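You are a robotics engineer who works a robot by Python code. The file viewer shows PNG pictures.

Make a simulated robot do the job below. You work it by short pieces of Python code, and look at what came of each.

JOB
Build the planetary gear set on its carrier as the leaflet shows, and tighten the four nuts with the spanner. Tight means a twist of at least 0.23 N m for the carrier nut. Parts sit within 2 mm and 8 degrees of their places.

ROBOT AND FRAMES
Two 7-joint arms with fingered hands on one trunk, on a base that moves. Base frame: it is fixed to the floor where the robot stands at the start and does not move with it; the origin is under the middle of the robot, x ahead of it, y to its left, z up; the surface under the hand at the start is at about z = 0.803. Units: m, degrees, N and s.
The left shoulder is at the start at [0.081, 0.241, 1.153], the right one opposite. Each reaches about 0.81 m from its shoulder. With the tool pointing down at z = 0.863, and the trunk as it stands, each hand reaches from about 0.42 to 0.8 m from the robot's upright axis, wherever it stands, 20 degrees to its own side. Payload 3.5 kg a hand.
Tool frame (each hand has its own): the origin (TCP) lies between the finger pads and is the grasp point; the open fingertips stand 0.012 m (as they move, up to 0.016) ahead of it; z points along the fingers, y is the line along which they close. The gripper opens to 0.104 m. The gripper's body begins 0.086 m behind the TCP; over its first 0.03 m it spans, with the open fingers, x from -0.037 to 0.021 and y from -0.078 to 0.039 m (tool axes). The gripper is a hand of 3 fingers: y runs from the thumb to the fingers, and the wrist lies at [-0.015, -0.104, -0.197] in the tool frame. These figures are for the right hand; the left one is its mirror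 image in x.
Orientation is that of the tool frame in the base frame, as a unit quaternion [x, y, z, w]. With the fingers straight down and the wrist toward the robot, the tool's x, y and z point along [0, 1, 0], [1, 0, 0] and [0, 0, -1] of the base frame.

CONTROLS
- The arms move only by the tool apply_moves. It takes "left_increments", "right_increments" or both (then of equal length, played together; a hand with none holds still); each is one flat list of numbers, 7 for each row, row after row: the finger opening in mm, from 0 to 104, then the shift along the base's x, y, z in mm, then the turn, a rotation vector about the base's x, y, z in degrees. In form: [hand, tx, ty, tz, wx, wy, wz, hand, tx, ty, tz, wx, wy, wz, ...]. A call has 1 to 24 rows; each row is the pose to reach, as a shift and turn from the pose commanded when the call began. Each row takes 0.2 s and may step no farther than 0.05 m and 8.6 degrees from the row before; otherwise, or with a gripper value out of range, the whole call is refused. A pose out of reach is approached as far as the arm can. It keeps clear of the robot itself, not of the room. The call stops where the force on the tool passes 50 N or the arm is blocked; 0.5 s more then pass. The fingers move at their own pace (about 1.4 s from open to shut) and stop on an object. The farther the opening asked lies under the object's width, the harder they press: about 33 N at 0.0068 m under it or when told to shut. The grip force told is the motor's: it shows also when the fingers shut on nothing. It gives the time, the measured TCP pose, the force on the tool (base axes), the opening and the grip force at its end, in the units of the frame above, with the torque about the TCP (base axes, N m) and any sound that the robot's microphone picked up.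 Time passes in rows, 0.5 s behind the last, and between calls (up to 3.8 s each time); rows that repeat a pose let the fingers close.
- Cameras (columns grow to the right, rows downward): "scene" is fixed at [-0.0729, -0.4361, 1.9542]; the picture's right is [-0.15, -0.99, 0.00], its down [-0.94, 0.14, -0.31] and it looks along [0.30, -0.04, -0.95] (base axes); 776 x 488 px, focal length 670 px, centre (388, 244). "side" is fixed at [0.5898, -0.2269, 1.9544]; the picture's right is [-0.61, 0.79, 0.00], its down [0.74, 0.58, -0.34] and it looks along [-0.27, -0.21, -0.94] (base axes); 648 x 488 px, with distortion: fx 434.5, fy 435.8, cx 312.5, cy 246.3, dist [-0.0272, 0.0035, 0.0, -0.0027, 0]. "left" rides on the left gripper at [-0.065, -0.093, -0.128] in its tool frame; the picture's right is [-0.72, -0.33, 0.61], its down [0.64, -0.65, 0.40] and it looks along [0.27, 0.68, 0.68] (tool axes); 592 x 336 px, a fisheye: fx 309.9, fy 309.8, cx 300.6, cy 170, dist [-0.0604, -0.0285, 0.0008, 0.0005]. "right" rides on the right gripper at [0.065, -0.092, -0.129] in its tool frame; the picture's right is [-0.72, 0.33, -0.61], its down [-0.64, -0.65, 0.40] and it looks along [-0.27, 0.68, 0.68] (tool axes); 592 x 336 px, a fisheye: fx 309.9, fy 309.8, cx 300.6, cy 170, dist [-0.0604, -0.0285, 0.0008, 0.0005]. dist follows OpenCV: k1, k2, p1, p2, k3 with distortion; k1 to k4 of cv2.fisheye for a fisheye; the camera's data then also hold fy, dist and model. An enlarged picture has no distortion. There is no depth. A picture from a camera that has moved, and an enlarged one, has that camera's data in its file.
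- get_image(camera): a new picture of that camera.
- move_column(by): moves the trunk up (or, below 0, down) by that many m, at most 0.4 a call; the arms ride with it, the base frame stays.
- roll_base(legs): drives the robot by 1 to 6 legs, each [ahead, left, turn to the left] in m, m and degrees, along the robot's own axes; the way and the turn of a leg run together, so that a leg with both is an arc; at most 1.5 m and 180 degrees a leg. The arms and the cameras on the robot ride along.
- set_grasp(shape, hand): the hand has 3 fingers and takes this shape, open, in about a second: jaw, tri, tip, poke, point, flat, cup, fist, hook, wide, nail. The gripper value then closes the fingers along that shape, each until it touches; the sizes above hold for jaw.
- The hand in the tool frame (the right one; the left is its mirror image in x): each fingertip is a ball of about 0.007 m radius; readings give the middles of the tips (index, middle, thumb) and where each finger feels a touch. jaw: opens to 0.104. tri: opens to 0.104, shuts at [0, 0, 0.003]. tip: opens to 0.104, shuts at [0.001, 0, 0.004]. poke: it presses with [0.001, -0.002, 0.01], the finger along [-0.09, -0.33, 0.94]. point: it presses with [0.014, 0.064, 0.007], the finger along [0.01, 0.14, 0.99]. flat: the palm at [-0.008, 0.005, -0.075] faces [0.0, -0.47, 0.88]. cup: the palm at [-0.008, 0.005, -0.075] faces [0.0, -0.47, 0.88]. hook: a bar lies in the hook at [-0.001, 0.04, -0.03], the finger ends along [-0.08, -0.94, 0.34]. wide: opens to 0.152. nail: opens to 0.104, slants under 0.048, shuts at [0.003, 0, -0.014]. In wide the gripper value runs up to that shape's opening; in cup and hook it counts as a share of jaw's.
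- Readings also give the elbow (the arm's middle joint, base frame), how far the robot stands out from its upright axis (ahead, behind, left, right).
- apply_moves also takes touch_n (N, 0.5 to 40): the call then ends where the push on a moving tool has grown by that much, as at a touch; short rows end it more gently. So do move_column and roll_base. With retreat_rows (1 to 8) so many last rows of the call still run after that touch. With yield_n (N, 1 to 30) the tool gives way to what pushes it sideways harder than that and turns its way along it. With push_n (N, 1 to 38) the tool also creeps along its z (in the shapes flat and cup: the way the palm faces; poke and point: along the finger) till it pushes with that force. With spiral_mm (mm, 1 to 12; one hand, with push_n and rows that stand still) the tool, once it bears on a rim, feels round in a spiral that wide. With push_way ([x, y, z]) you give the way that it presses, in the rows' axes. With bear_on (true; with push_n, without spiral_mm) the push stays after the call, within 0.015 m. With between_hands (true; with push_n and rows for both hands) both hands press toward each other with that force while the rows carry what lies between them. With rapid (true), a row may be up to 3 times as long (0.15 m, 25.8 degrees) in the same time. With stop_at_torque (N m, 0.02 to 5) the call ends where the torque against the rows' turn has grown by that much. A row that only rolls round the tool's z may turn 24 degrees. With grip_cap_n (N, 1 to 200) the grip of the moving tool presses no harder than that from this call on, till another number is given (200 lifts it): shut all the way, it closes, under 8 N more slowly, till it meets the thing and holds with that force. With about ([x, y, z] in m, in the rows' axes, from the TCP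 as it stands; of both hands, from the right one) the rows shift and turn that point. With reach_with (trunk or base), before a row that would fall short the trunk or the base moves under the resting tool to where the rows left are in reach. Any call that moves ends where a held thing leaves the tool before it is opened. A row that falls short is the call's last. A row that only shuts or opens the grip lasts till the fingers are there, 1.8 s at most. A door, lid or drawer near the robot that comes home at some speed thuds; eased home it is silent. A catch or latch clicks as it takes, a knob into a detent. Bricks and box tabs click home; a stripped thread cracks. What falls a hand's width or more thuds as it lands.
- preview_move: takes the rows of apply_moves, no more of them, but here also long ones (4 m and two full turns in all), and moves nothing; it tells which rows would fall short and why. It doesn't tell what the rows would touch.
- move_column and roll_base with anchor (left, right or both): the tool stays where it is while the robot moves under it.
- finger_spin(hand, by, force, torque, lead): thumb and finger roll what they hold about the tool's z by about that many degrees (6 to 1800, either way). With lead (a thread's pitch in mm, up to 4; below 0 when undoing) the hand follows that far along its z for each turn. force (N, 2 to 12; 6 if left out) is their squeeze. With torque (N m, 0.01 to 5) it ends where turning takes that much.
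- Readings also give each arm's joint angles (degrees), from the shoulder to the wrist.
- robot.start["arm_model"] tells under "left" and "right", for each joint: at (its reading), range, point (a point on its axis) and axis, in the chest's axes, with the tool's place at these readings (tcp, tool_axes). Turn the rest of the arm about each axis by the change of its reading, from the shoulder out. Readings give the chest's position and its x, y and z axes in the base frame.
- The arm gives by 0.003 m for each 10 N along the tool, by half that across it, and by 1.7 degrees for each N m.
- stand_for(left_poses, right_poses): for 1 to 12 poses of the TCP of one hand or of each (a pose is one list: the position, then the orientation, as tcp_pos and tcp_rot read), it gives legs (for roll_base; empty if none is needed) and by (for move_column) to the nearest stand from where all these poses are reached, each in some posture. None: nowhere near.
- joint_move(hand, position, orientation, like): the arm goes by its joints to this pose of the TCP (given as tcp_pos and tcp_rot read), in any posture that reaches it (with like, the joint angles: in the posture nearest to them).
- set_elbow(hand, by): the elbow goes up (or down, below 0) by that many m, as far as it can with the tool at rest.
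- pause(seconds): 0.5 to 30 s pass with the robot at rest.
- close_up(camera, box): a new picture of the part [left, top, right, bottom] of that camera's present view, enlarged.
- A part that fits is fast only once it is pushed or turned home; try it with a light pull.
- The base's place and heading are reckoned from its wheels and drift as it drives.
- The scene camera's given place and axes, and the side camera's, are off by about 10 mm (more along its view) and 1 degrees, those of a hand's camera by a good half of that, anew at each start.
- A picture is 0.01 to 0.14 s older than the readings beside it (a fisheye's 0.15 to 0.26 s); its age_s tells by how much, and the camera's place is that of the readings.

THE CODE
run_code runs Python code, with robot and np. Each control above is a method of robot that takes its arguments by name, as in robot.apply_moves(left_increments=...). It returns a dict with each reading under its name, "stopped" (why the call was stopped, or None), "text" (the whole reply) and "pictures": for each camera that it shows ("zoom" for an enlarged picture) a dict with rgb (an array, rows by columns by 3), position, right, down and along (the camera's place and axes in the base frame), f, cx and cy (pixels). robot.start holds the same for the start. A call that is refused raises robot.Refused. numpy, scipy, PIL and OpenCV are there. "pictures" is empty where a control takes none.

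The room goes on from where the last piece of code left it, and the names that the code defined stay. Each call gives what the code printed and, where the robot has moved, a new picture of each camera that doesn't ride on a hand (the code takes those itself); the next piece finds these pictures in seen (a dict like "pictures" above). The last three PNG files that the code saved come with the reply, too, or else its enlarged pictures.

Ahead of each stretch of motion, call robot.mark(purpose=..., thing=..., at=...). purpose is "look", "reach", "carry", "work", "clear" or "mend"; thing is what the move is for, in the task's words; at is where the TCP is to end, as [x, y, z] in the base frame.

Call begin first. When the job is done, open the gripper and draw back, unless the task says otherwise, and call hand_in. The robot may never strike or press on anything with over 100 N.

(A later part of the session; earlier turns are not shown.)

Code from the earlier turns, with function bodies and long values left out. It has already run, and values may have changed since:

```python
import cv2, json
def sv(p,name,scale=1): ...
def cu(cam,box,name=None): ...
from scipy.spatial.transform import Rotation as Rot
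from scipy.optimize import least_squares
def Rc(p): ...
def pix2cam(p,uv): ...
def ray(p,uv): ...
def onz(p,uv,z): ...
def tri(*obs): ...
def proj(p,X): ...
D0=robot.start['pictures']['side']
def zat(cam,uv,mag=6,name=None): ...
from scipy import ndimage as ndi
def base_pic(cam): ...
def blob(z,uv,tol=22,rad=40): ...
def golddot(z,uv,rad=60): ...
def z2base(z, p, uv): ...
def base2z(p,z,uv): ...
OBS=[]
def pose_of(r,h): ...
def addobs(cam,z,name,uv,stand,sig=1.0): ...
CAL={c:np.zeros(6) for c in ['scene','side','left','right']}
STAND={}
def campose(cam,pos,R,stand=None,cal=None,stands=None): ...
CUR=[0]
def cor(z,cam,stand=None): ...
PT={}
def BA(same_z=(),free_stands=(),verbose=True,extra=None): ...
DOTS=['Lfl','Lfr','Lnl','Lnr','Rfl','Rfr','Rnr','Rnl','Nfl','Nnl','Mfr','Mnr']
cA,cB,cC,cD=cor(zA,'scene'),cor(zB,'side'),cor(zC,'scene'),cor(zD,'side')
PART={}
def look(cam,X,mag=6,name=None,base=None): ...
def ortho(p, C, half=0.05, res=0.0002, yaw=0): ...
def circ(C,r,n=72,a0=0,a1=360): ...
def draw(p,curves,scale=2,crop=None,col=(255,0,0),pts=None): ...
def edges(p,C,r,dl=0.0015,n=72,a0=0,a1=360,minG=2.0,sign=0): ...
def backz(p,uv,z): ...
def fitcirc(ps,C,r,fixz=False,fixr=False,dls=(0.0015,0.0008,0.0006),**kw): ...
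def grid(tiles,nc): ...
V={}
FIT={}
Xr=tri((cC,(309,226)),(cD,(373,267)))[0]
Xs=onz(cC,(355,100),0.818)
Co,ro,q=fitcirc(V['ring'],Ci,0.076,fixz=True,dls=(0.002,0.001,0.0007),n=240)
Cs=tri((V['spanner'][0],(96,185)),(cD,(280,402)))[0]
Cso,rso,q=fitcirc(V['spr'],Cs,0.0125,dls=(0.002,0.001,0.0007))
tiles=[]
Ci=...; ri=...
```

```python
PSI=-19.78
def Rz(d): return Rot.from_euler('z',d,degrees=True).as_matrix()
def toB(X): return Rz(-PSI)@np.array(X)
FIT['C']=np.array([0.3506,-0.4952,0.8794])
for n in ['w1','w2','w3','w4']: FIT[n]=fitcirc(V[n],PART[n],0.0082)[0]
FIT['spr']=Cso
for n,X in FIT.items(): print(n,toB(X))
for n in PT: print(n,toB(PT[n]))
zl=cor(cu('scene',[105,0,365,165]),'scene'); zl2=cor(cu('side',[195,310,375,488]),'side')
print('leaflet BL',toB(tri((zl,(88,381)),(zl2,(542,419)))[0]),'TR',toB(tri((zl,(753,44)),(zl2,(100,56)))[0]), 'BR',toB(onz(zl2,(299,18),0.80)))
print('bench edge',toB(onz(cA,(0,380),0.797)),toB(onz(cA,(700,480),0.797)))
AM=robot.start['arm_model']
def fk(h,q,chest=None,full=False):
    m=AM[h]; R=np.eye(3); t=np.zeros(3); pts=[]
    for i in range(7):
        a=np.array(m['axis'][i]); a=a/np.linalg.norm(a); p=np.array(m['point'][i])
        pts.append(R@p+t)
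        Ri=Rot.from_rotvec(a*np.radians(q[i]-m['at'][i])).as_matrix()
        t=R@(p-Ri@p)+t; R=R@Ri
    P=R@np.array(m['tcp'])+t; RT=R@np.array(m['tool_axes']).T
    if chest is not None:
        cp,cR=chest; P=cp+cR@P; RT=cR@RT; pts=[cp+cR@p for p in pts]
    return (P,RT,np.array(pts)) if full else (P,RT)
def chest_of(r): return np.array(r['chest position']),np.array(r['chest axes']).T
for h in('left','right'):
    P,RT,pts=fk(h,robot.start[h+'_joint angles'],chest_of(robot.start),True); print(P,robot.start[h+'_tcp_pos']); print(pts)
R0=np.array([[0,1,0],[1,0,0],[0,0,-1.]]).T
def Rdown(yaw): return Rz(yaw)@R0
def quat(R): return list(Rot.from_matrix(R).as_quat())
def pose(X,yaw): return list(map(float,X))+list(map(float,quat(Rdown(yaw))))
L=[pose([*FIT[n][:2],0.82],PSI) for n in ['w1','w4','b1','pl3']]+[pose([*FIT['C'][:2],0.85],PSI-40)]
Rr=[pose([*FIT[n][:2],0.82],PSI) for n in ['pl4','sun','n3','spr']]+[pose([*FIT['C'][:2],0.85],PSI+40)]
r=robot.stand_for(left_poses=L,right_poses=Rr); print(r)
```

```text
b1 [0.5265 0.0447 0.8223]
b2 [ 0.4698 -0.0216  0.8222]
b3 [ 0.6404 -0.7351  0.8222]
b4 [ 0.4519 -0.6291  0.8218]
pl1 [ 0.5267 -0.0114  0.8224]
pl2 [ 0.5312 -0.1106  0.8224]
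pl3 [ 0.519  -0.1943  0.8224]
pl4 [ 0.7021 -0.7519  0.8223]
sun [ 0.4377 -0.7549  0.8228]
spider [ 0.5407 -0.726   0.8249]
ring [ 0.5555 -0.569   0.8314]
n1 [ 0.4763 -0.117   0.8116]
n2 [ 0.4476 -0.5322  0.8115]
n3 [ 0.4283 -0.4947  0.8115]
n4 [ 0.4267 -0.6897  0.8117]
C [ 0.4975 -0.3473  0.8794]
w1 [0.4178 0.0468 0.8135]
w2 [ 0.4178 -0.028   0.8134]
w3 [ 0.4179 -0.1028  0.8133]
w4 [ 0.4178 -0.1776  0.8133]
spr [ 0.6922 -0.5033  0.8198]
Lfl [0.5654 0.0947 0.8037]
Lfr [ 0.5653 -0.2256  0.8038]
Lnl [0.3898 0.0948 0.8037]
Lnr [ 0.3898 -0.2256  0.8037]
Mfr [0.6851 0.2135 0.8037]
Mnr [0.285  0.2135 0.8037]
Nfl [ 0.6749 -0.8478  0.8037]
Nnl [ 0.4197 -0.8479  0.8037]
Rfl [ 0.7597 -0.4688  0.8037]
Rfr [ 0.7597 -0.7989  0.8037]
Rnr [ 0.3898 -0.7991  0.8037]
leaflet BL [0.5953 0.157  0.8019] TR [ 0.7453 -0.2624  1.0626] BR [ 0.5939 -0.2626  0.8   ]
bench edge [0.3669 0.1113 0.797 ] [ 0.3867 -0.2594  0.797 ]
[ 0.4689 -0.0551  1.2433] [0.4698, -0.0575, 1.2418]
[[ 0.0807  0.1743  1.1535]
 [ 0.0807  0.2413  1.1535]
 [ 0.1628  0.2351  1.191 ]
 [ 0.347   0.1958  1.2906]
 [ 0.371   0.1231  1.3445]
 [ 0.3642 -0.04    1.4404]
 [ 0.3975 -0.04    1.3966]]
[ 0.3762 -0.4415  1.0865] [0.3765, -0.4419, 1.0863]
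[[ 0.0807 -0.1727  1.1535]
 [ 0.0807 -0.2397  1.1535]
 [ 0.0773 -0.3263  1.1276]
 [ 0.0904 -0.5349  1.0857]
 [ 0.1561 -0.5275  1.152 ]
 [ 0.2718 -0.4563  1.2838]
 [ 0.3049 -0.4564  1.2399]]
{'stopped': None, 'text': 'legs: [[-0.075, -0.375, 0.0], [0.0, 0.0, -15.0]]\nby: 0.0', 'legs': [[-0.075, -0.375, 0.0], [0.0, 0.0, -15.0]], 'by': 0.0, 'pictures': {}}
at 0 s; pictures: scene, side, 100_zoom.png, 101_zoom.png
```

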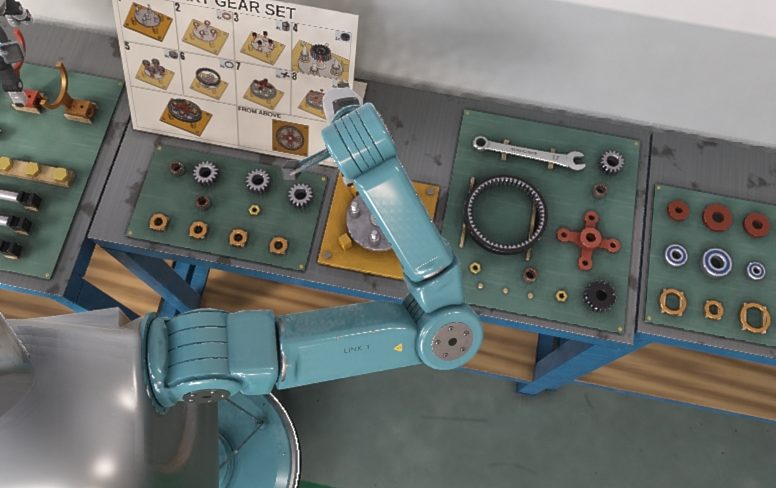

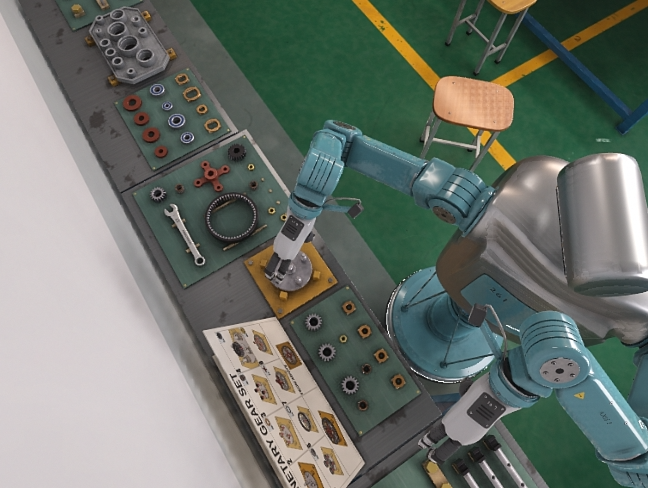

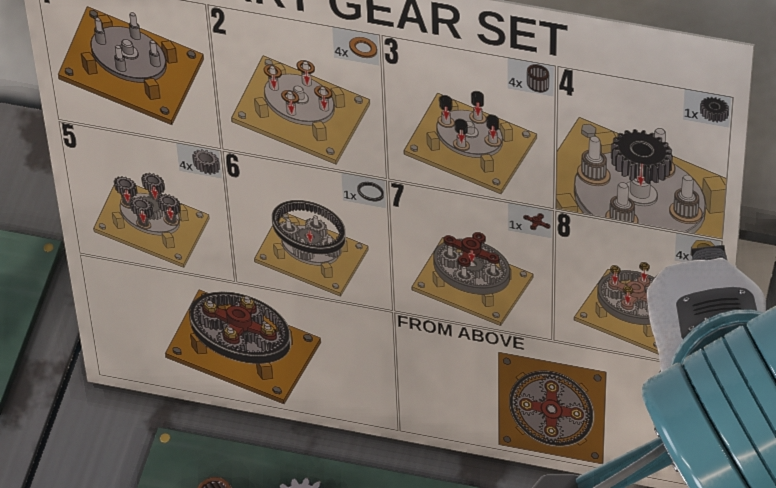

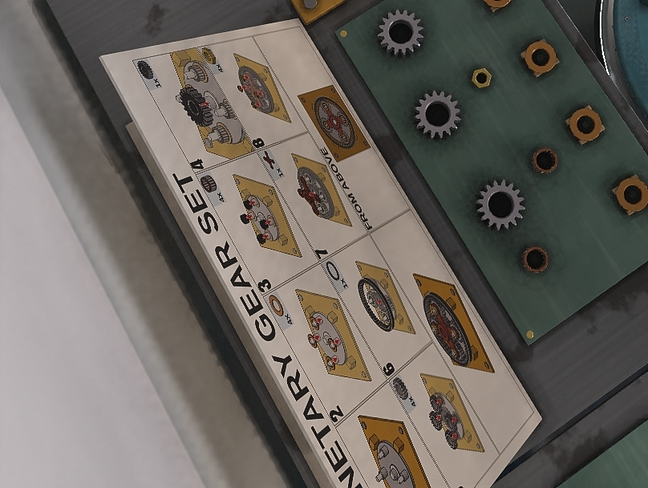

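```python
def rod(a,th):
    K=np.array([[0,-a[2],a[1]],[a[2],0,-a[0]],[-a[1],a[0],0]]); return np.eye(3)+np.sin(th)*K+(1-np.cos(th))*K@K
_M={h:(np.array([np.array(a)/np.linalg.norm(a) for a in AM[h]['axis']]),np.array(AM[h]['point']),np.array(AM[h]['at']),np.array(AM[h]['tcp']),np.array(AM[h]['tool_axes']).T,np.array(AM[h]['range'])) for h in AM}
def fkJ(h,q):
    A,Pp,at,tcp,RT,_=_M[h]; R=np.eye(3);t=np.zeros(3);ax=[];pp=[]
    for i in range(7):
        ax.append(R@A[i]);pp.append(R@Pp[i]+t)
        Ri=rod(A[i],np.radians(q[i]-at[i])); t=R@(Pp[i]-Ri@Pp[i])+t; R=R@Ri
    P=R@tcp+t; ax=np.array(ax);pp=np.array(pp)
    J=np.vstack([np.cross(ax,P-pp).T,ax.T])
    return P,R@RT,J,pp
def ik(h,X,R,chest,q0,it=60,center=True):
    cp,cR=chest; Xc=cR.T@(np.array(X)-cp); Rt=cR.T@R
    rg=_M[h][5]; q=np.array(q0,float)
    for k in range(it):
        P,RT,J,pp=fkJ(h,q)
        U,_,Vt=np.linalg.svd(Rt@RT.T)
        e=np.r_[Xc-P,0.3*Rot.from_matrix(U@Vt).as_rotvec()]; J=J.copy(); J[3:]*=0.3
        Jp=J.T@np.linalg.inv(J@J.T+1e-5*np.eye(6))
        dq=np.degrees(Jp@e)
        if center and k<it-6:
            lo=q-rg[:,0]; hi=rg[:,1]-q
            g=6*(np.exp(-lo/20)-np.exp(-hi/20))
            dq+=(np.eye(7)-Jp@J)@g
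        m=np.abs(dq).max()
        if m>15: dq*=15/m
        q=np.clip(q+dq,rg[:,0],rg[:,1])
    P,RT,J,pp=fkJ(h,q)
    err=np.linalg.norm(Xc-P)+0.2*np.linalg.norm(Rt-RT)
    marg=np.minimum(q-rg[:,0],rg[:,1]-q)
    return q,err,marg.min(),int(marg.argmin())+1,cp+cR@pp[3]
ch0=chest_of(robot.start)
def chest_at(u,v,dz=0):  # in bench frame
    return ch0[0]+np.array([u,v,dz]),ch0[1]
qn=np.array([30,40,20,90,60,-60,20.])
for (u0,v0) in [(0.0,-0.37),(-0.03,-0.37)]:
    ch=chest_at(u0,v0); print('stand',u0,v0)
    for h,names in (('left',['w1','w4','b1','pl3','C']),('right',['pl4','sun','n3','spr','ring','C'])):
        for n in names:
            X=toB(FIT[n]); X[2]=0.82 if n!='C' else 0.86
            out=[]
            for yaw in range(-90,91,15):
                s=1 if h=='right' else -1
                q0=qn*np.array([1,1,s,1,1,1,1]) if h=='right' else np.array([30,40,-20,90,60,-60,20.])
                best=None
                for q00 in (q0,robot.start[h+'_joint angles']):
                    q,err,mg,j,el=ik(h,X,Rdown(yaw),ch,q00,40)
                    sc=mg if err<0.003 else -1
                    if best is None or sc>best: best=sc
                out.append(int(best))
            print(h,n,out)
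```

```text
stand 0.0 -0.37
left w1 [39, 43, 46, 39, 32, 26, 21, 17, 16, 16, 18, 16, 11]
left w4 [34, 27, 21, 16, 11, 9, 8, 9, 11, 9, 7, 5, -1]
left b1 [26, 37, 51, 59, 55, 48, 42, 39, 38, 38, 28, 20, 15]
left pl3 [47, 53, 45, 39, 34, 30, 29, 31, 22, 16, 13, 11, 9]
left C [49, 47, 41, 36, 33, 33, 27, 21, 16, 13, 11, 9, 7]
right pl4 [-1, -1, 27, 41, 46, 48, 43, 31, -1, -1, -1, -1, -1]
right sun [7, 1, 10, 18, 17, 18, 21, 25, 31, 38, 45, 37, 29]
right n3 [-1, -1, 2, 4, 3, 7, 13, 13, 14, 18, 23, 29, 35]
right spr [-1, -1, -1, 15, 23, 28, 32, 35, 35, 33, -1, -1, -1]
right ring [0, 1, 3, 7, 14, 23, 32, 39, 43, 45, 43, 37, 30]
right C [-1, -1, -1, -1, 0, 4, 12, 20, 29, 36, 39, 39, 37]
stand -0.03 -0.37
left w1 [34, 47, 47, 45, 38, 31, 26, 23, 21, 22, 24, 17, 12]
left w4 [41, 34, 28, 22, 18, 15, 13, 14, 16, 11, 9, 8, 0]
left b1 [20, 34, 47, 60, 63, 55, 50, 46, 45, 39, 29, 22, 17]
left pl3 [44, 54, 54, 47, 41, 38, 37, 34, 25, 19, 15, 12, 10]
left C [45, 49, 49, 44, 40, 39, 31, 23, 18, 14, 11, 9, 5]
right pl4 [-1, -1, -1, -1, 22, 24, -1, -1, -1, -1, -1, -1, -1]
right sun [5, 7, 10, 21, 23, 23, 26, 31, 37, 44, 45, 36, 27]
right n3 [-1, -1, 2, 3, 3, 9, 17, 19, 21, 24, 30, 36, 41]
right spr [-1, -1, -1, -1, 15, 23, 27, 29, 26, -1, -1, -1, -1]
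right ring [0, 3, 6, 11, 18, 26, 35, 41, 46, 46, 43, 37, 29]
right C [-1, -1, -1, -1, 2, 8, 16, 25, 33, 36, 37, 36, 34]
at 0 s; pictures: none, as the robot has not moved
```

```python
cs=cor(D0,'side')
for uv in [(425,160),(497,165),(450,135),(480,172)]: print('stool foot',toB(onz(cs,uv,0.0)))
print('stool seat',[toB(onz(cs,uv,0.6)) for uv in [(436,118),(512,128),(472,103)]])
def phase(p,C,N,r0,r1,nr=6):
    if 'lab' not in p: p['lab']=cv2.GaussianBlur(cv2.cvtColor(p['rgb'],cv2.COLOR_RGB2LAB).astype(np.float32),(0,0),0.7)
    a=np.radians(np.arange(0,360,0.5)); acc=np.zeros((len(a),3))
    for r in np.linspace(r0,r1,nr):
        uv=proj(p,np.array(C)+r*np.c_[np.cos(a+np.radians(PSI)),np.sin(a+np.radians(PSI)),0*a])
        acc+=np.stack([ndi.map_coordinates(p['lab'][...,k],[uv[:,1],uv[:,0]],order=1,mode='nearest') for k in range(3)],-1)/nr
    out=[]
    for k in (0,1):
        c=np.mean((acc[:,k]-acc[:,k].mean())*np.exp(1j*N*a)); out+= [round(np.degrees(np.angle(c))/N,2),round(abs(c),1)]
    return out
for n in ['pl1','pl2','pl3','pl4']: print(n,[phase(p,[*FIT[n][:2],0.8228],16,0.018,0.0205) for p in V[n]])
print('sun',[phase(p,[*FIT['sun'][:2],0.8228],20,0.023,0.0255) for p in V['sun']])
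print('ring',[phase(p,FIT['ring'],52,0.0645,0.067) for p in V['ring']])
t=[ortho(p,[*FIT['w3'][:2],0.812],0.025,0.000125,PSI) for p in V['w3']]+[ortho(V['sun'][0],[*FIT['sun'][:2],0.8228],0.03,0.00015,PSI)]
t[2]=np.clip(t[2].astype(float)*2.2,0,255).astype(np.uint8)
sv(np.hstack(t),'a.png')
Xs2=Rz(PSI)@np.array([0.6922,-0.605,0.818])
sv(np.vstack([ortho(p,Xs2,0.125,0.0002,PSI)[450:800] for p in V['spanner']]),'b.png')
sv(np.hstack([ortho(p,[*FIT['spider'][:2],0.813],0.065,0.0002,PSI) for p in V['spider']]),'c.png')
```

```text
stool foot [-0.5133 -0.7193  0.    ]
stool foot [-0.8169 -0.4947  0.    ]
stool foot [-0.723  -0.7702  0.    ]
stool foot [-0.7132 -0.5104 -0.    ]
stool seat [array([-0.3069, -0.6269,  0.6   ]), array([-0.5245, -0.4397,  0.6   ]), array([-0.4691, -0.608 ,  0.6   ])]
pl1 [[np.float64(4.16), np.float64(26.5), np.float64(4.19), np.float64(1.5)], [np.float64(4.16), np.float64(25.3), np.float64(3.87), np.float64(1.3)]]
pl2 [[np.float64(-1.45), np.float64(25.6), np.float64(-1.47), np.float64(1.6)], [np.float64(-1.48), np.float64(23.5), np.float64(-1.64), np.float64(1.3)]]
pl3 [[np.float64(-0.87), np.float64(25.4), np.float64(-0.9), np.float64(1.5)], [np.float64(-0.82), np.float64(21.1), np.float64(-1.1), np.float64(1.3)]]
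pl4 [[np.float64(-3.16), np.float64(22.4), np.float64(-3.35), np.float64(1.3)], [np.float64(-3.14), np.float64(23.0), np.float64(-3.04), np.float64(1.3)]]
sun [[np.float64(5.27), np.float64(1.7), np.float64(3.68), np.float64(0.9)], [np.float64(2.47), np.float64(2.5), np.float64(4.07), np.float64(1.0)]]
ring [[np.float64(0.0), np.float64(29.7), np.float64(0.01), np.float64(1.1)], [np.float64(0.01), np.float64(31.1), np.float64(0.01), np.float64(1.2)]]
at 0 s; pictures: a.png, b.png, c.png
```

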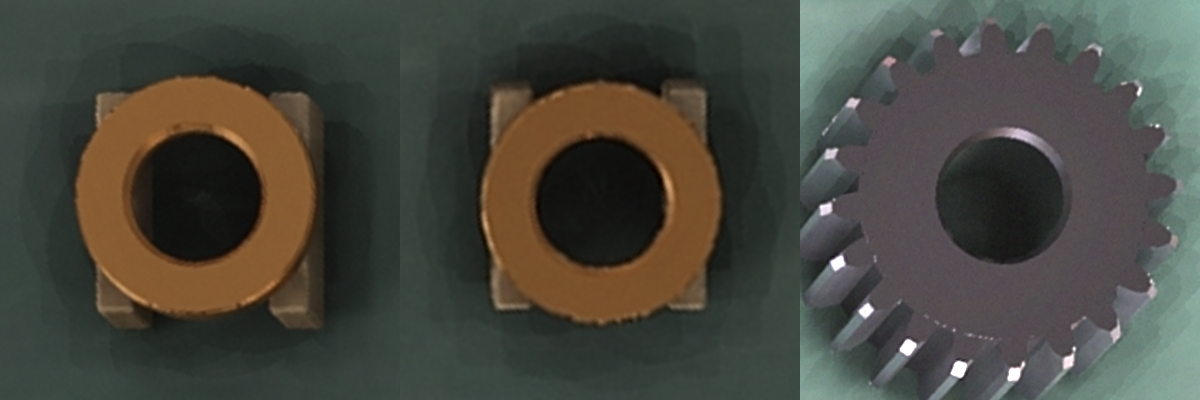

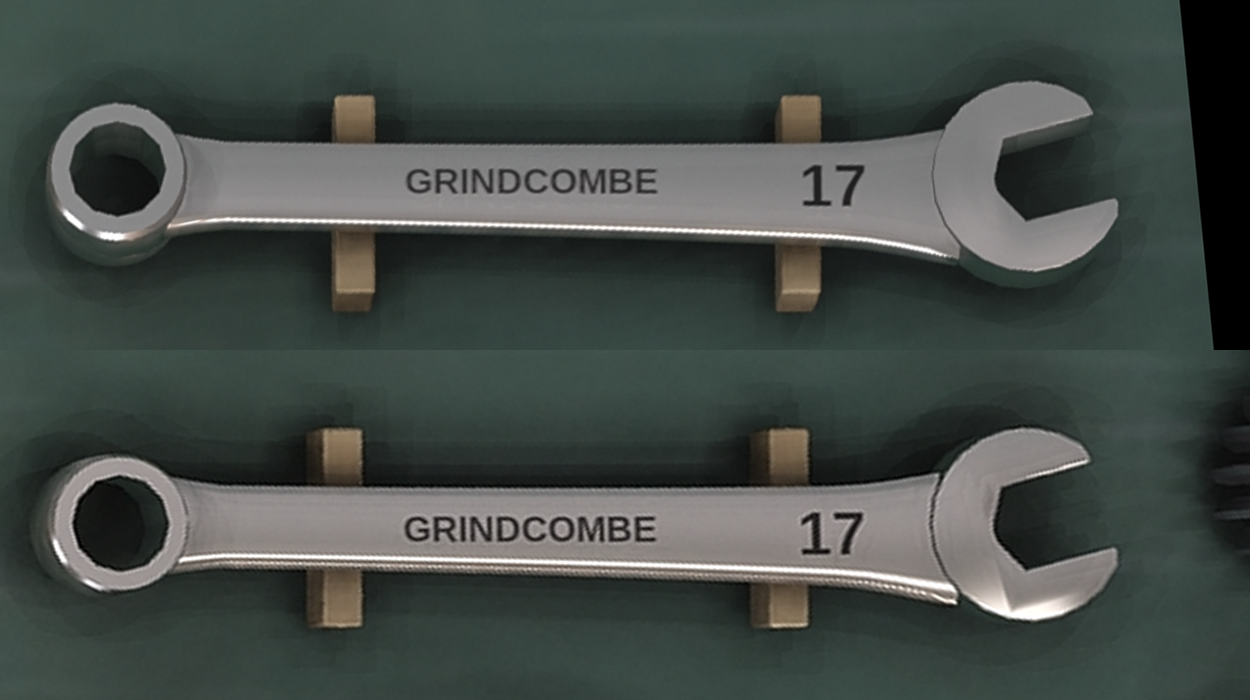

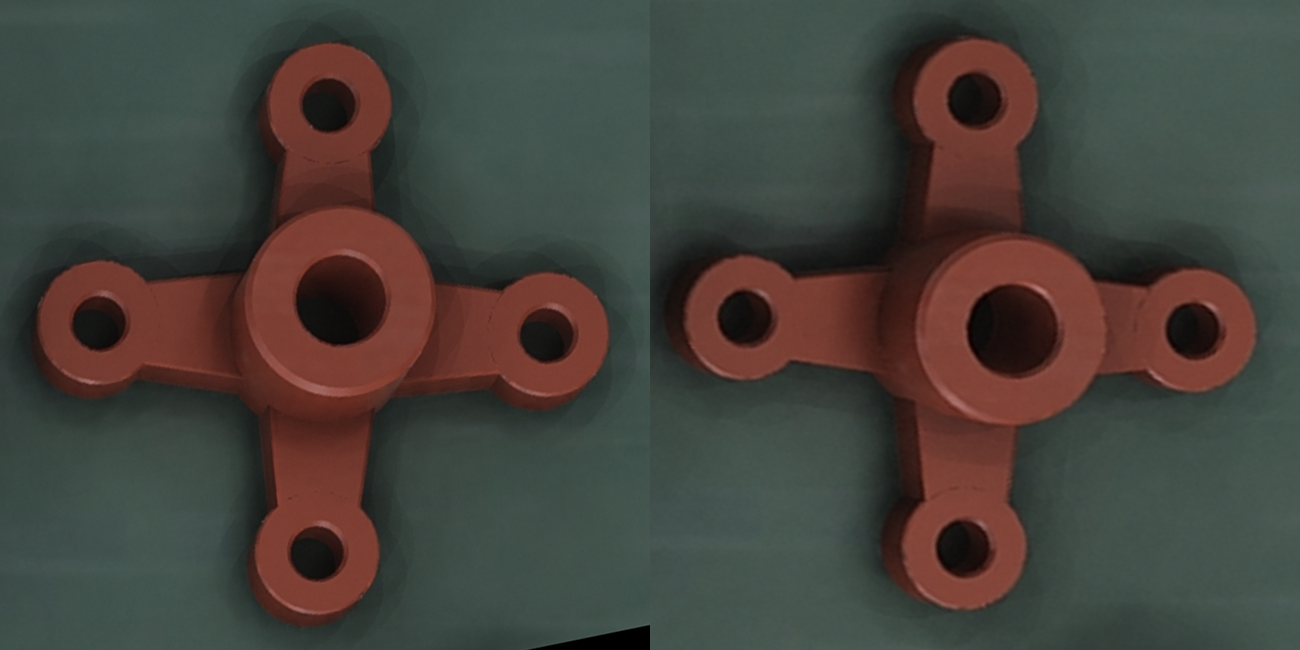

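```python
def fromB(X): return Rz(PSI)@np.array(X,float)
x,y,hd=robot.start['robot x, y, heading']
T=fromB([0.0,-0.37,0]); d=Rz(-hd)@(T-[x,y,0]); th=np.radians(PSI-hd)
Vm=np.array([[np.sin(th)/th,-(1-np.cos(th))/th],[(1-np.cos(th))/th,np.sin(th)/th]])
al=np.linalg.solve(Vm,d[:2]); print(al,np.degrees(th))
robot.mark(purpose='reach',thing='washer',at=[float(v) for v in FIT['w4']])
r=robot.roll_base(legs=[[float(al[0]),float(al[1]),float(np.degrees(th))]]); print(r['text']); LAST=r
```

```text
[-0.0645 -0.3637] -19.580000000000002
clock: 2.6
left_tcp_pos: [0.3065, -0.5464, 1.2424]
left_tcp_rot: [0.813, 0.582, 0.0, 0.0]
left_wrist_force: [0.0, 0.5, 0.0]
left_ft_torque: [0.03, -0.02, 0.01]
left_opening: 0.1035
left_finger_force: 0.1
left_shape: jaw
left_fingertips: [[-0.0057, 0.0572, 0.0033], [0.0113, 0.0591, 0.004], [-0.0001, -0.0587, 0.002]]
left_joint angles: [124.4, -3.9, -60.7, 76.3, 68.9, -115.2, 72.2]
left_elbow: [0.2714, -0.2692, 1.2909]
right_tcp_pos: [0.0944, -0.8819, 1.0853]
right_tcp_rot: [0.813, 0.582, 0.0, 0.001]
right_wrist_force: [0.4, -0.7, -0.5]
right_ft_torque: [-0.03, 0.01, -0.02]
right_opening: 0.1036
right_finger_force: 0.1
right_shape: jaw
right_fingertips: [[0.0055, 0.0578, 0.0028], [-0.0113, 0.0593, 0.004], [0.0, -0.0587, 0.0024]]
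right_joint angles: [2.5, 73.2, 50.5, 125.6, 83.0, -100.9, 22.4]
right_elbow: [-0.208, -0.8809, 1.0834]
trunk travel left (down, up): [-0.25, 0.504]
robot x, y, heading: [-0.1238, -0.338, -18.8]
stands out: [0.545, 0.24, 0.3, 0.603]
chest position: [-0.062, -0.3626, 1.1561]
chest axes: [[0.9328, -0.3173, -0.1707], [0.3221, 0.9467, 0.0005], [0.1615, -0.0554, 0.9853]]
at 3 s; pictures: scene, side
```

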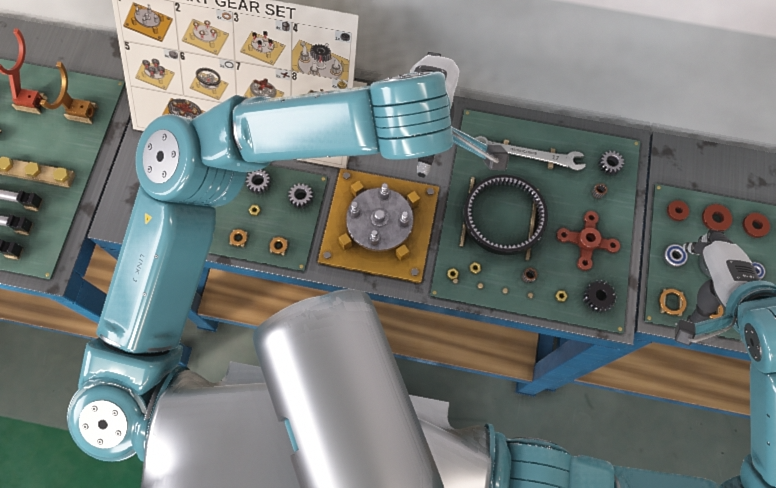

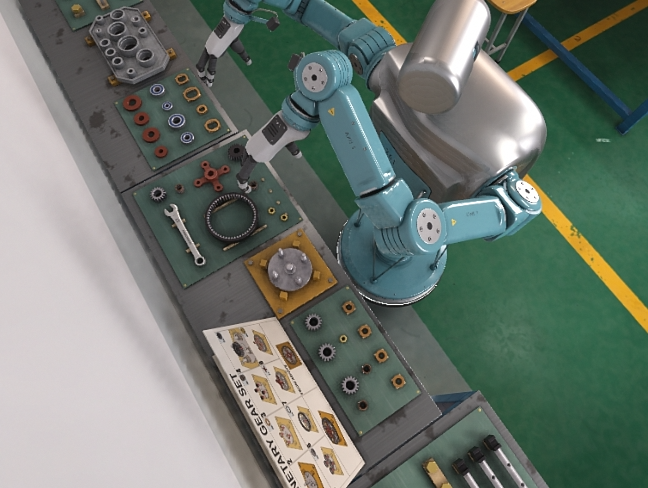

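```python
CUR[0]=1; STAND[1]=np.zeros(3)
def addfit(name,p,C,sig=1.0):
    # C: centre fitted in this one view; add its pixel as an observation
    addobs(p['cam'],p['raw'],name,proj(p,C)[0],CUR[0],sig)
def inview(p,X,m=8):
    c=(np.array(X)-p['position'])@Rc(p)
    if c[2]/np.linalg.norm(c)<0.45: return False
    uv=proj(p,X)[0]; H,W=p['rgb'].shape[:2]
    return m<uv[0]<W-m and m<uv[1]<H-m
def see_dots(cam,names=None,rad=45,add=True,base=None):
    b=base if base is not None else base_pic(cam); p=cor(b,cam); tiles=[];out=[]
    for n in (names or DOTS):
        if n not in PT or not inview(p,PT[n]): continue
        z=look(cam,PT[n],6,base=b); u=proj(z,PT[n])[0]
        if not (10<u[0]<z['rgb'].shape[1]-10 and 10<u[1]<z['rgb'].shape[0]-10): continue
        res=golddot(z,u,rad)
        if res is None: print(n,'none'); continue
        ar=cv2.contourArea(proj(z,circ(PT[n],0.003,36)).astype(np.float32))
        X=onz(z,res[0],PT[n][2]); print(cam,n,'d mm',(X-PT[n])[:2]*1000,'area',round(res[1]/ar,2))
        ok=0.75<res[1]/ar<1.45
        if add and ok: addobs(cam,z['raw'],n,res[0],CUR[0])
        im=cv2.copyMakeBorder(z['rgb'],40,40,40,40,cv2.BORDER_CONSTANT); c=np.round(res[0]).astype(int)
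        t=im[c[1]:c[1]+80,c[0]:c[0]+80].copy(); cv2.drawMarker(t,(40,40),(255,0,0),cv2.MARKER_CROSS,8); tiles.append(t)
    return tiles
PT['Rnl']=PT['Rfl']+PT['Rnr']-PT['Rfr']
tiles=see_dots('scene',['Rnl'])+see_dots('side',['Rnl'])
Cc=FIT['C']
STUD={k:Cc+fromB(v) for k,v in dict(F=[0.045,0,0],L=[0,0.045,0],N=[-0.045,0,0],R=[0,-0.045,0]).items()}
fS=look('scene',Cc-[0,0,0.03],6); fD=look('side',Cc-[0,0,0.03],6)
for k in STUD:
    Co,ro,q=fitcirc([fS,fD],STUD[k],0.004,dls=(0.001,0.0007,0.0005)); print(k,toB(Co),ro,q); PT['stud'+k]=Co
    for p in (fS,fD):
        C1,_,_=fitcirc([p],Co,ro,fixz=True,dls=(0.0007,0.0005)); addfit('stud'+k,p,C1)
sv(fS,'a.png',1.6)
bl=base_pic('left'); br=base_pic('right')
sv(np.vstack([bl['rgb'],br['rgb']]),'b.png',1.6)
tiles+=see_dots('left',base=bl,rad=70,add=False)+see_dots('right',base=br,rad=70,add=False)
sv(grid(tiles,8),'c.png',1.5)
```

```text
scene Rnl d mm [-0.0008  0.0224] area 1.18
side Rnl d mm [-0.098 -0.076] area 1.17
F [ 0.5425 -0.3473  0.8793] 0.0039704437013144255 (144, 0.029, 0.97)
L [ 0.4977 -0.3024  0.8793] 0.003968629801379108 (144, 0.036, 0.95)
N [ 0.4527 -0.3473  0.8793] 0.003959519514423131 (144, 0.03, 0.99)
R [ 0.4976 -0.3922  0.8793] 0.003949196846391142 (144, 0.033, 1.0)
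left Lfr d mm [ 1.2608 -1.1897] area 1.25
left Rfl d mm [ 3.0619 -1.5247] area 1.11
left Rfr d mm [ 3.6305 -4.1345] area 1.04
left Rnl d mm [ 1.564  -1.1526] area 1.18
left Nfl d mm [-40.2124 -22.4279] area 1.89
Mfr none
right Lfr d mm [ 0.9961 -1.626 ] area 0.91
right Rfl d mm [ 0.624  -2.0934] area 0.93
right Rfr d mm [ 0.1679 -2.1609] area 1.09
right Rnr d mm [ 0.2136 -1.3276] area 1.19
right Rnl d mm [ 0.5994 -1.2213] area 0.95
right Nfl d mm [ 0.1449 -1.9794] area 1.23
right Nnl d mm [ 0.0141 -1.5418] area 1.17
at 3 s; pictures: a.png, b.png, c.png
```

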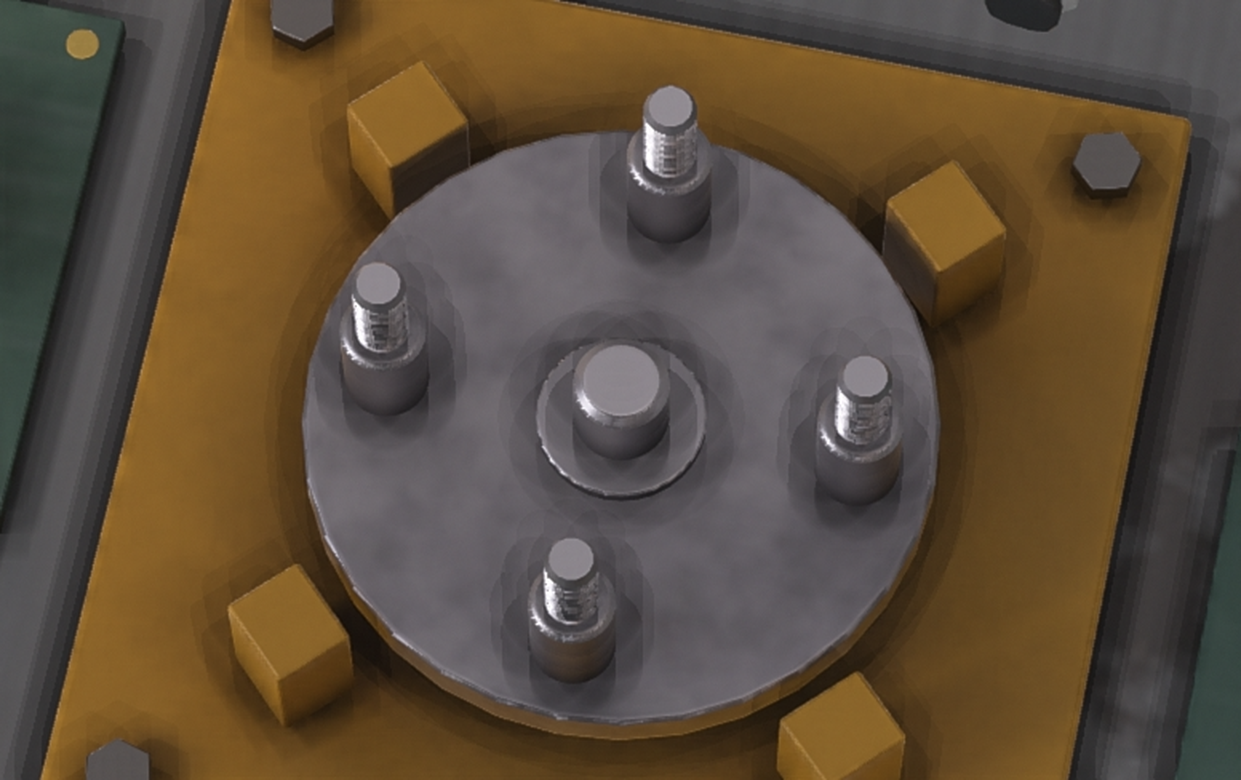

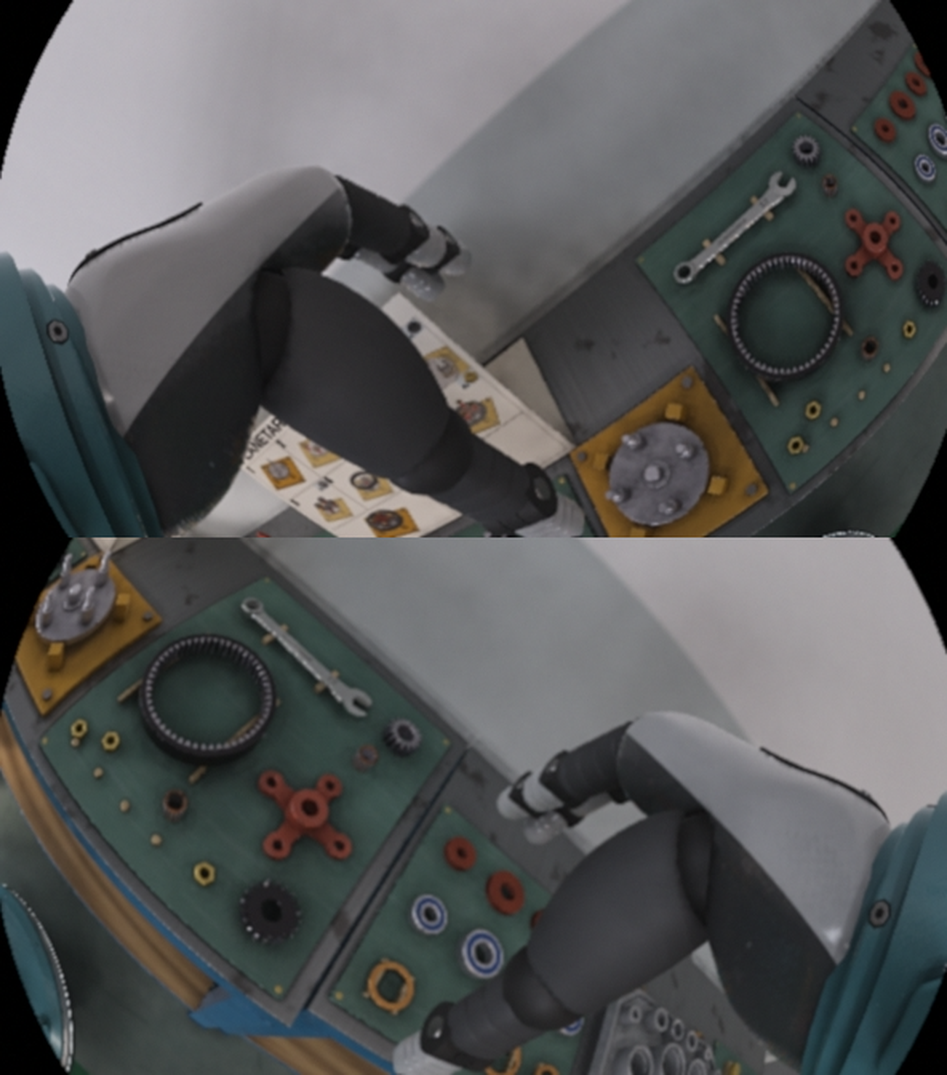

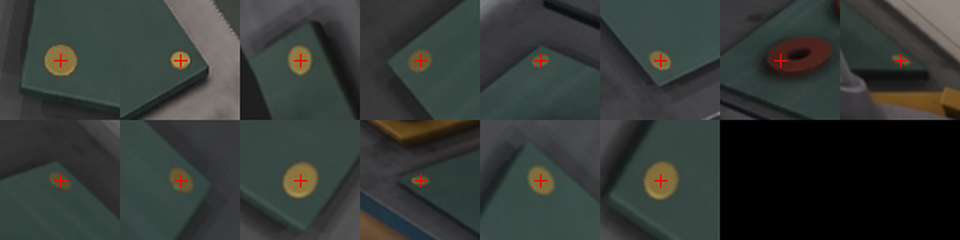

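```python
# world = frozen bench model. TW maps readings -> world.
for k in STUD: STUD[k]=PT['stud'+k].copy()
FIT['C']=np.mean([STUD[k] for k in STUD],0); print(toB(FIT['C']))
Cp,rp,q=fitcirc([fS,fD],[*FIT['C'][:2],0.8555],0.0078,dls=(0.001,0.0007,0.0005)); print('post',toB(Cp),rp,q); PT['post']=Cp; RPOST=rp
Cq,rq,q=fitcirc([fS,fD],[*FIT['C'][:2],0.836],0.0158,dls=(0.001,0.0007,0.0005)); print('boss',toB(Cq),rq,q)
for n in ['w1','w2','w3','w4','pl1','pl2','pl3','pl4','n1','n2','n3','n4','sun','spider']: PT[n]=FIT[n].copy()
RAD={**{'stud'+k:0.00396 for k in 'FLNR'},'post':RPOST}
VIEWS=[]  # dict(cam,stand,pos,R,X (n,3),d (n,3),sig)
for cam in('left','right'):
    oo=[o for o in OBS if o['cam']==cam and o['stand']==0]
    VIEWS.append(dict(cam=cam,stand=0,pos=oo[0]['pos'],R=oo[0]['R'],X=[PT[o['name']] for o in oo],d=[o['d'] for o in oo],names=[o['name'] for o in oo]))
PIV=np.array([0.35,-0.5,0.85])
TW={0:np.zeros(6),1:np.zeros(6)}
def r2w(p,R=None,stand=1,tw=None):
    t=(tw or TW)[stand]; Q=Rot.from_rotvec(t[3:]).as_matrix(); P=Q@(np.array(p)-PIV)+PIV+t[:3]
    return P if R is None else (P,Q@R)
def w2r(p,R=None):
    t=TW[1]; Q=Rot.from_rotvec(t[3:]).as_matrix(); P=Q.T@(np.array(p)-PIV-t[:3])+PIV
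    return P if R is None else (P,Q.T@R)
def campose(cam,pos,R,stand=1,cal=None,tw=None):
    c=(cal or CAL)[cam]; p=pos+R@c[:3]; Rr=R@Rot.from_rotvec(c[3:]).as_matrix()
    if cam in('left','right'): return r2w(p,Rr,stand,tw)
    return p,Rr
def vres(v,p,R):
    c=(np.array(v['X'])-p)@R; d=np.array(v['d']); 
    e=c/np.linalg.norm(c,axis=1)[:,None]-d
    return e.ravel()
SIGA=0.0007
def vW(v):
    p,R=campose(v['cam'],v['pos'],v['R'],v['stand']); r0=vres(v,p,R); J=[]
    tcp=p+R@np.array([0,0.033,0.168])
    for i in range(6):
        e=np.zeros(3); e[i%3]=1e-5
        if i<3: J.append((vres(v,p+e,R)-r0)/1e-5*0.0004)
        else:
            Q=Rot.from_rotvec(e).as_matrix(); J.append((vres(v,Q@(p-tcp)+tcp,Q@R)-r0)/1e-5*np.radians(0.1))
    J=np.array(J).T; Cv=SIGA**2*np.eye(len(r0))+J@J.T
    return np.linalg.inv(np.linalg.cholesky(Cv))
def pnp(v,sp=0.002,sr=0.4):
    p,R=campose(v['cam'],v['pos'],v['R'],v['stand']); tcp=p+R@np.array([0,0.033,0.168])
    def ap(x):
        Q=Rot.from_rotvec(x[3:]).as_matrix(); return Q@(p-tcp)+tcp+x[:3],Q@R
    s=least_squares(lambda x:np.r_[vres(v,*ap(x))/SIGA,x[:3]/sp,x[3:]/np.radians(sr)],np.zeros(6),x_scale=1e-3,loss='soft_l1',f_scale=2)
    P,Rr=ap(s.x); e=np.linalg.norm(vres(v,P,Rr).reshape(-1,3),axis=1)*np.linalg.norm(np.array(v['X'])-P,axis=1)*1000
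    return P,Rr,s.x,e
def handcal(verbose=True):
    Ws=[vW(v) for v in VIEWS]
    def un(x):
        cal=dict(CAL); cal['left']=x[:6]; cal['right']=x[6:12]
        t1=x[12:18]; t0=np.r_[x[18:20],t1[2:5],x[20]]
        return cal,{0:t0,1:t1}
    def f(x):
        cal,tw=un(x)
        res=[W@vres(v,*campose(v['cam'],v['pos'],v['R'],v['stand'],cal,tw)) for v,W in zip(VIEWS,Ws)]
        pr_=np.r_[[0.004]*3,[np.radians(.5)]*3,[0.004]*3,[np.radians(.5)]*3,0.01,0.01,0.0007,np.radians(.1),np.radians(.1),np.radians(1),0.005,0.005,np.radians(.5)]
        return np.r_[np.concatenate(res),x/pr_]
    x0=np.r_[CAL['left'],CAL['right'],TW[1],TW[0][:2],TW[0][5]]
    s=least_squares(f,x0,x_scale=1e-3,loss='soft_l1',f_scale=2); cal,tw=un(s.x); CAL.update(cal); TW.update(tw)
    sd=np.sqrt(np.diag(np.linalg.inv(s.jac.T@s.jac)))
    if verbose:
        for c,i in(('left',0),('right',6)): print(c,np.round(CAL[c][:3]*1e3,2),np.round(np.degrees(CAL[c][3:]),2),'sd',np.round(sd[i:i+3]*1e3,2))
        print('TW',np.round(TW[1][:3]*1e3,2),np.round(np.degrees(TW[1][3:]),3),'sd',np.round(sd[12:15]*1e3,2))
        for v in VIEWS[-(6 if verbose is True else verbose):]:
            P,Rr,x,e=pnp(v); print(' view',v['cam'],len(e),'dp',np.round(x[:3]*1e3,2),'dr',np.round(np.degrees(x[3:]),2),'res',np.round(e,2))
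def handview(cam,names,show=None,add=True,base=None,dls=(0.0025,0.001,0.0006),rad=60,quiet=False):
    b=base if base is not None else base_pic(cam); p=cor(b,cam)
    v=dict(cam=cam,stand=1,pos=np.array(b['position']),R=Rc(b),X=[],d=[],names=[],base=b); tiles=[]
    for n in names:
        X=PT[n]
        if not inview(p,X,2): continue
        z=look(cam,X,6 if RAD.get(n,0)<0.006 else 4,base=b); u=proj(z,X)[0]; H,W=z['rgb'].shape[:2]
        if not (10<u[0]<W-10 and 10<u[1]<H-10): continue
        if n in DOTS:
            res=golddot(z,u,rad)
            if res is None: continue
            ar=cv2.contourArea(proj(z,circ(X,0.003,36)).astype(np.float32)); Xm=onz(z,res[0],X[2])
            ok=0.8<res[1]/ar<1.45 and np.linalg.norm(Xm-X)<0.007; uv=res[0]; q=round(res[1]/ar,2); r_=0.0032
        else:
            r_=RAD[n]
            try: Xm,r_,q=fitcirc([z],X,r_,fixz=True,dls=dls)
            except Exception as ex: continue
            ok=q[2]>0.7 and q[0]>55 and abs(r_-RAD[n])<0.0003; uv=proj(z,Xm)[0]
        if not quiet: print(' ',n,np.round((Xm-X)[:2]*1e3,2),q,round(r_*1e3,2),ok)
        if ok: v['X'].append(X.copy()); v['d'].append(pix2cam(z,uv)[0]); v['names'].append(n)
        if show: tiles.append(draw(z,[circ(Xm,r_,24)],1,(Xm,75),col=(255,0,0) if ok else (0,0,255)))
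    if show and tiles: sv(grid(tiles,6),show,1.3)
    if add and len(v['X'])>=2: VIEWS.append(v)
    return v
STUDS=['stud'+k for k in 'FLNR']
vl=handview('left',['Lfr','Rfl','Rfr','Rnl']+STUDS+['post'],'a.png',base=bl)
vr=handview('right',['Lfr','Rfl','Rfr','Rnr','Rnl','Nfl','Nnl'],None,base=br)
handcal()
```

```text
[ 0.4976 -0.3473  0.8793]
post [ 0.4975 -0.3473  0.8546] 0.006985875020559488 (144, 0.038, 0.84)
boss [ 0.4975 -0.3472  0.836 ] 0.015765148666229665 (144, 0.051, 0.96)
  Lfr [ 1.25 -1.2 ] 1.24 3.2 True
  Rfl [ 3.06 -1.52] 1.1 3.2 True
  Rfr [ 3.62 -4.12] 1.11 3.2 True
  Rnl [ 1.56 -1.14] 1.14 3.2 True
  studF [ 0.98 -0.33] (72, 0.03, 1.0) 4.03 True
  studL [ 0.82 -0.58] (72, 0.018, 1.0) 4.0 True
  studN [ 0.98 -0.53] (72, 0.03, 1.0) 3.99 True
  studR [ 1.09 -0.38] (72, 0.028, 1.0) 3.99 True
  post [ 0.91 -0.54] (72, 0.096, 0.78) 7.25 True
  Lfr [ 1.04 -1.6 ] 0.94 3.2 True
  Rfl [ 0.63 -2.08] 0.93 3.2 True
  Rfr [ 0.17 -2.17] 1.09 3.2 True
  Rnr [ 0.21 -1.34] 1.18 3.2 True
  Rnl [ 0.61 -1.28] 0.99 3.2 True
  Nfl [ 0.15 -1.99] 1.2 3.2 True
  Nnl [ 0.01 -1.54] 1.19 3.2 True
left [ 2.59 -3.66  0.76] [-0.32  0.34  0.18] sd [2.17 2.68 2.03]
right [-2.29 -1.82 -2.43] [ 0.49 -0.35  0.17] sd [2.18 2.42 2.03]
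TW [0.41 0.09 0.01] [ 0.076 -0.001  0.013] sd [2.82 2.87 0.68]
 view left 4 dp [-0.01  0.16  0.3 ] dr [-0.   -0.04  0.05] res [0.01 0.09 0.09 0.11]
 view right 4 dp [-0.11 -0.18 -0.18] dr [ 0.01  0.   -0.03] res [0.09 0.05 0.14 0.08]
 view left 9 dp [ 0.01 -0.26 -0.11] dr [ 0.04  0.07 -0.04] res [0.09 0.14 0.08 0.08 0.08 0.02 0.09 0.05 0.2 ]
 view right 7 dp [0.08 0.13 0.08] dr [ 0.01 -0.02  0.03] res [0.08 0.07 0.09 0.12 0.08 0.01 0.05]
at 3 s; pictures: a.png
```

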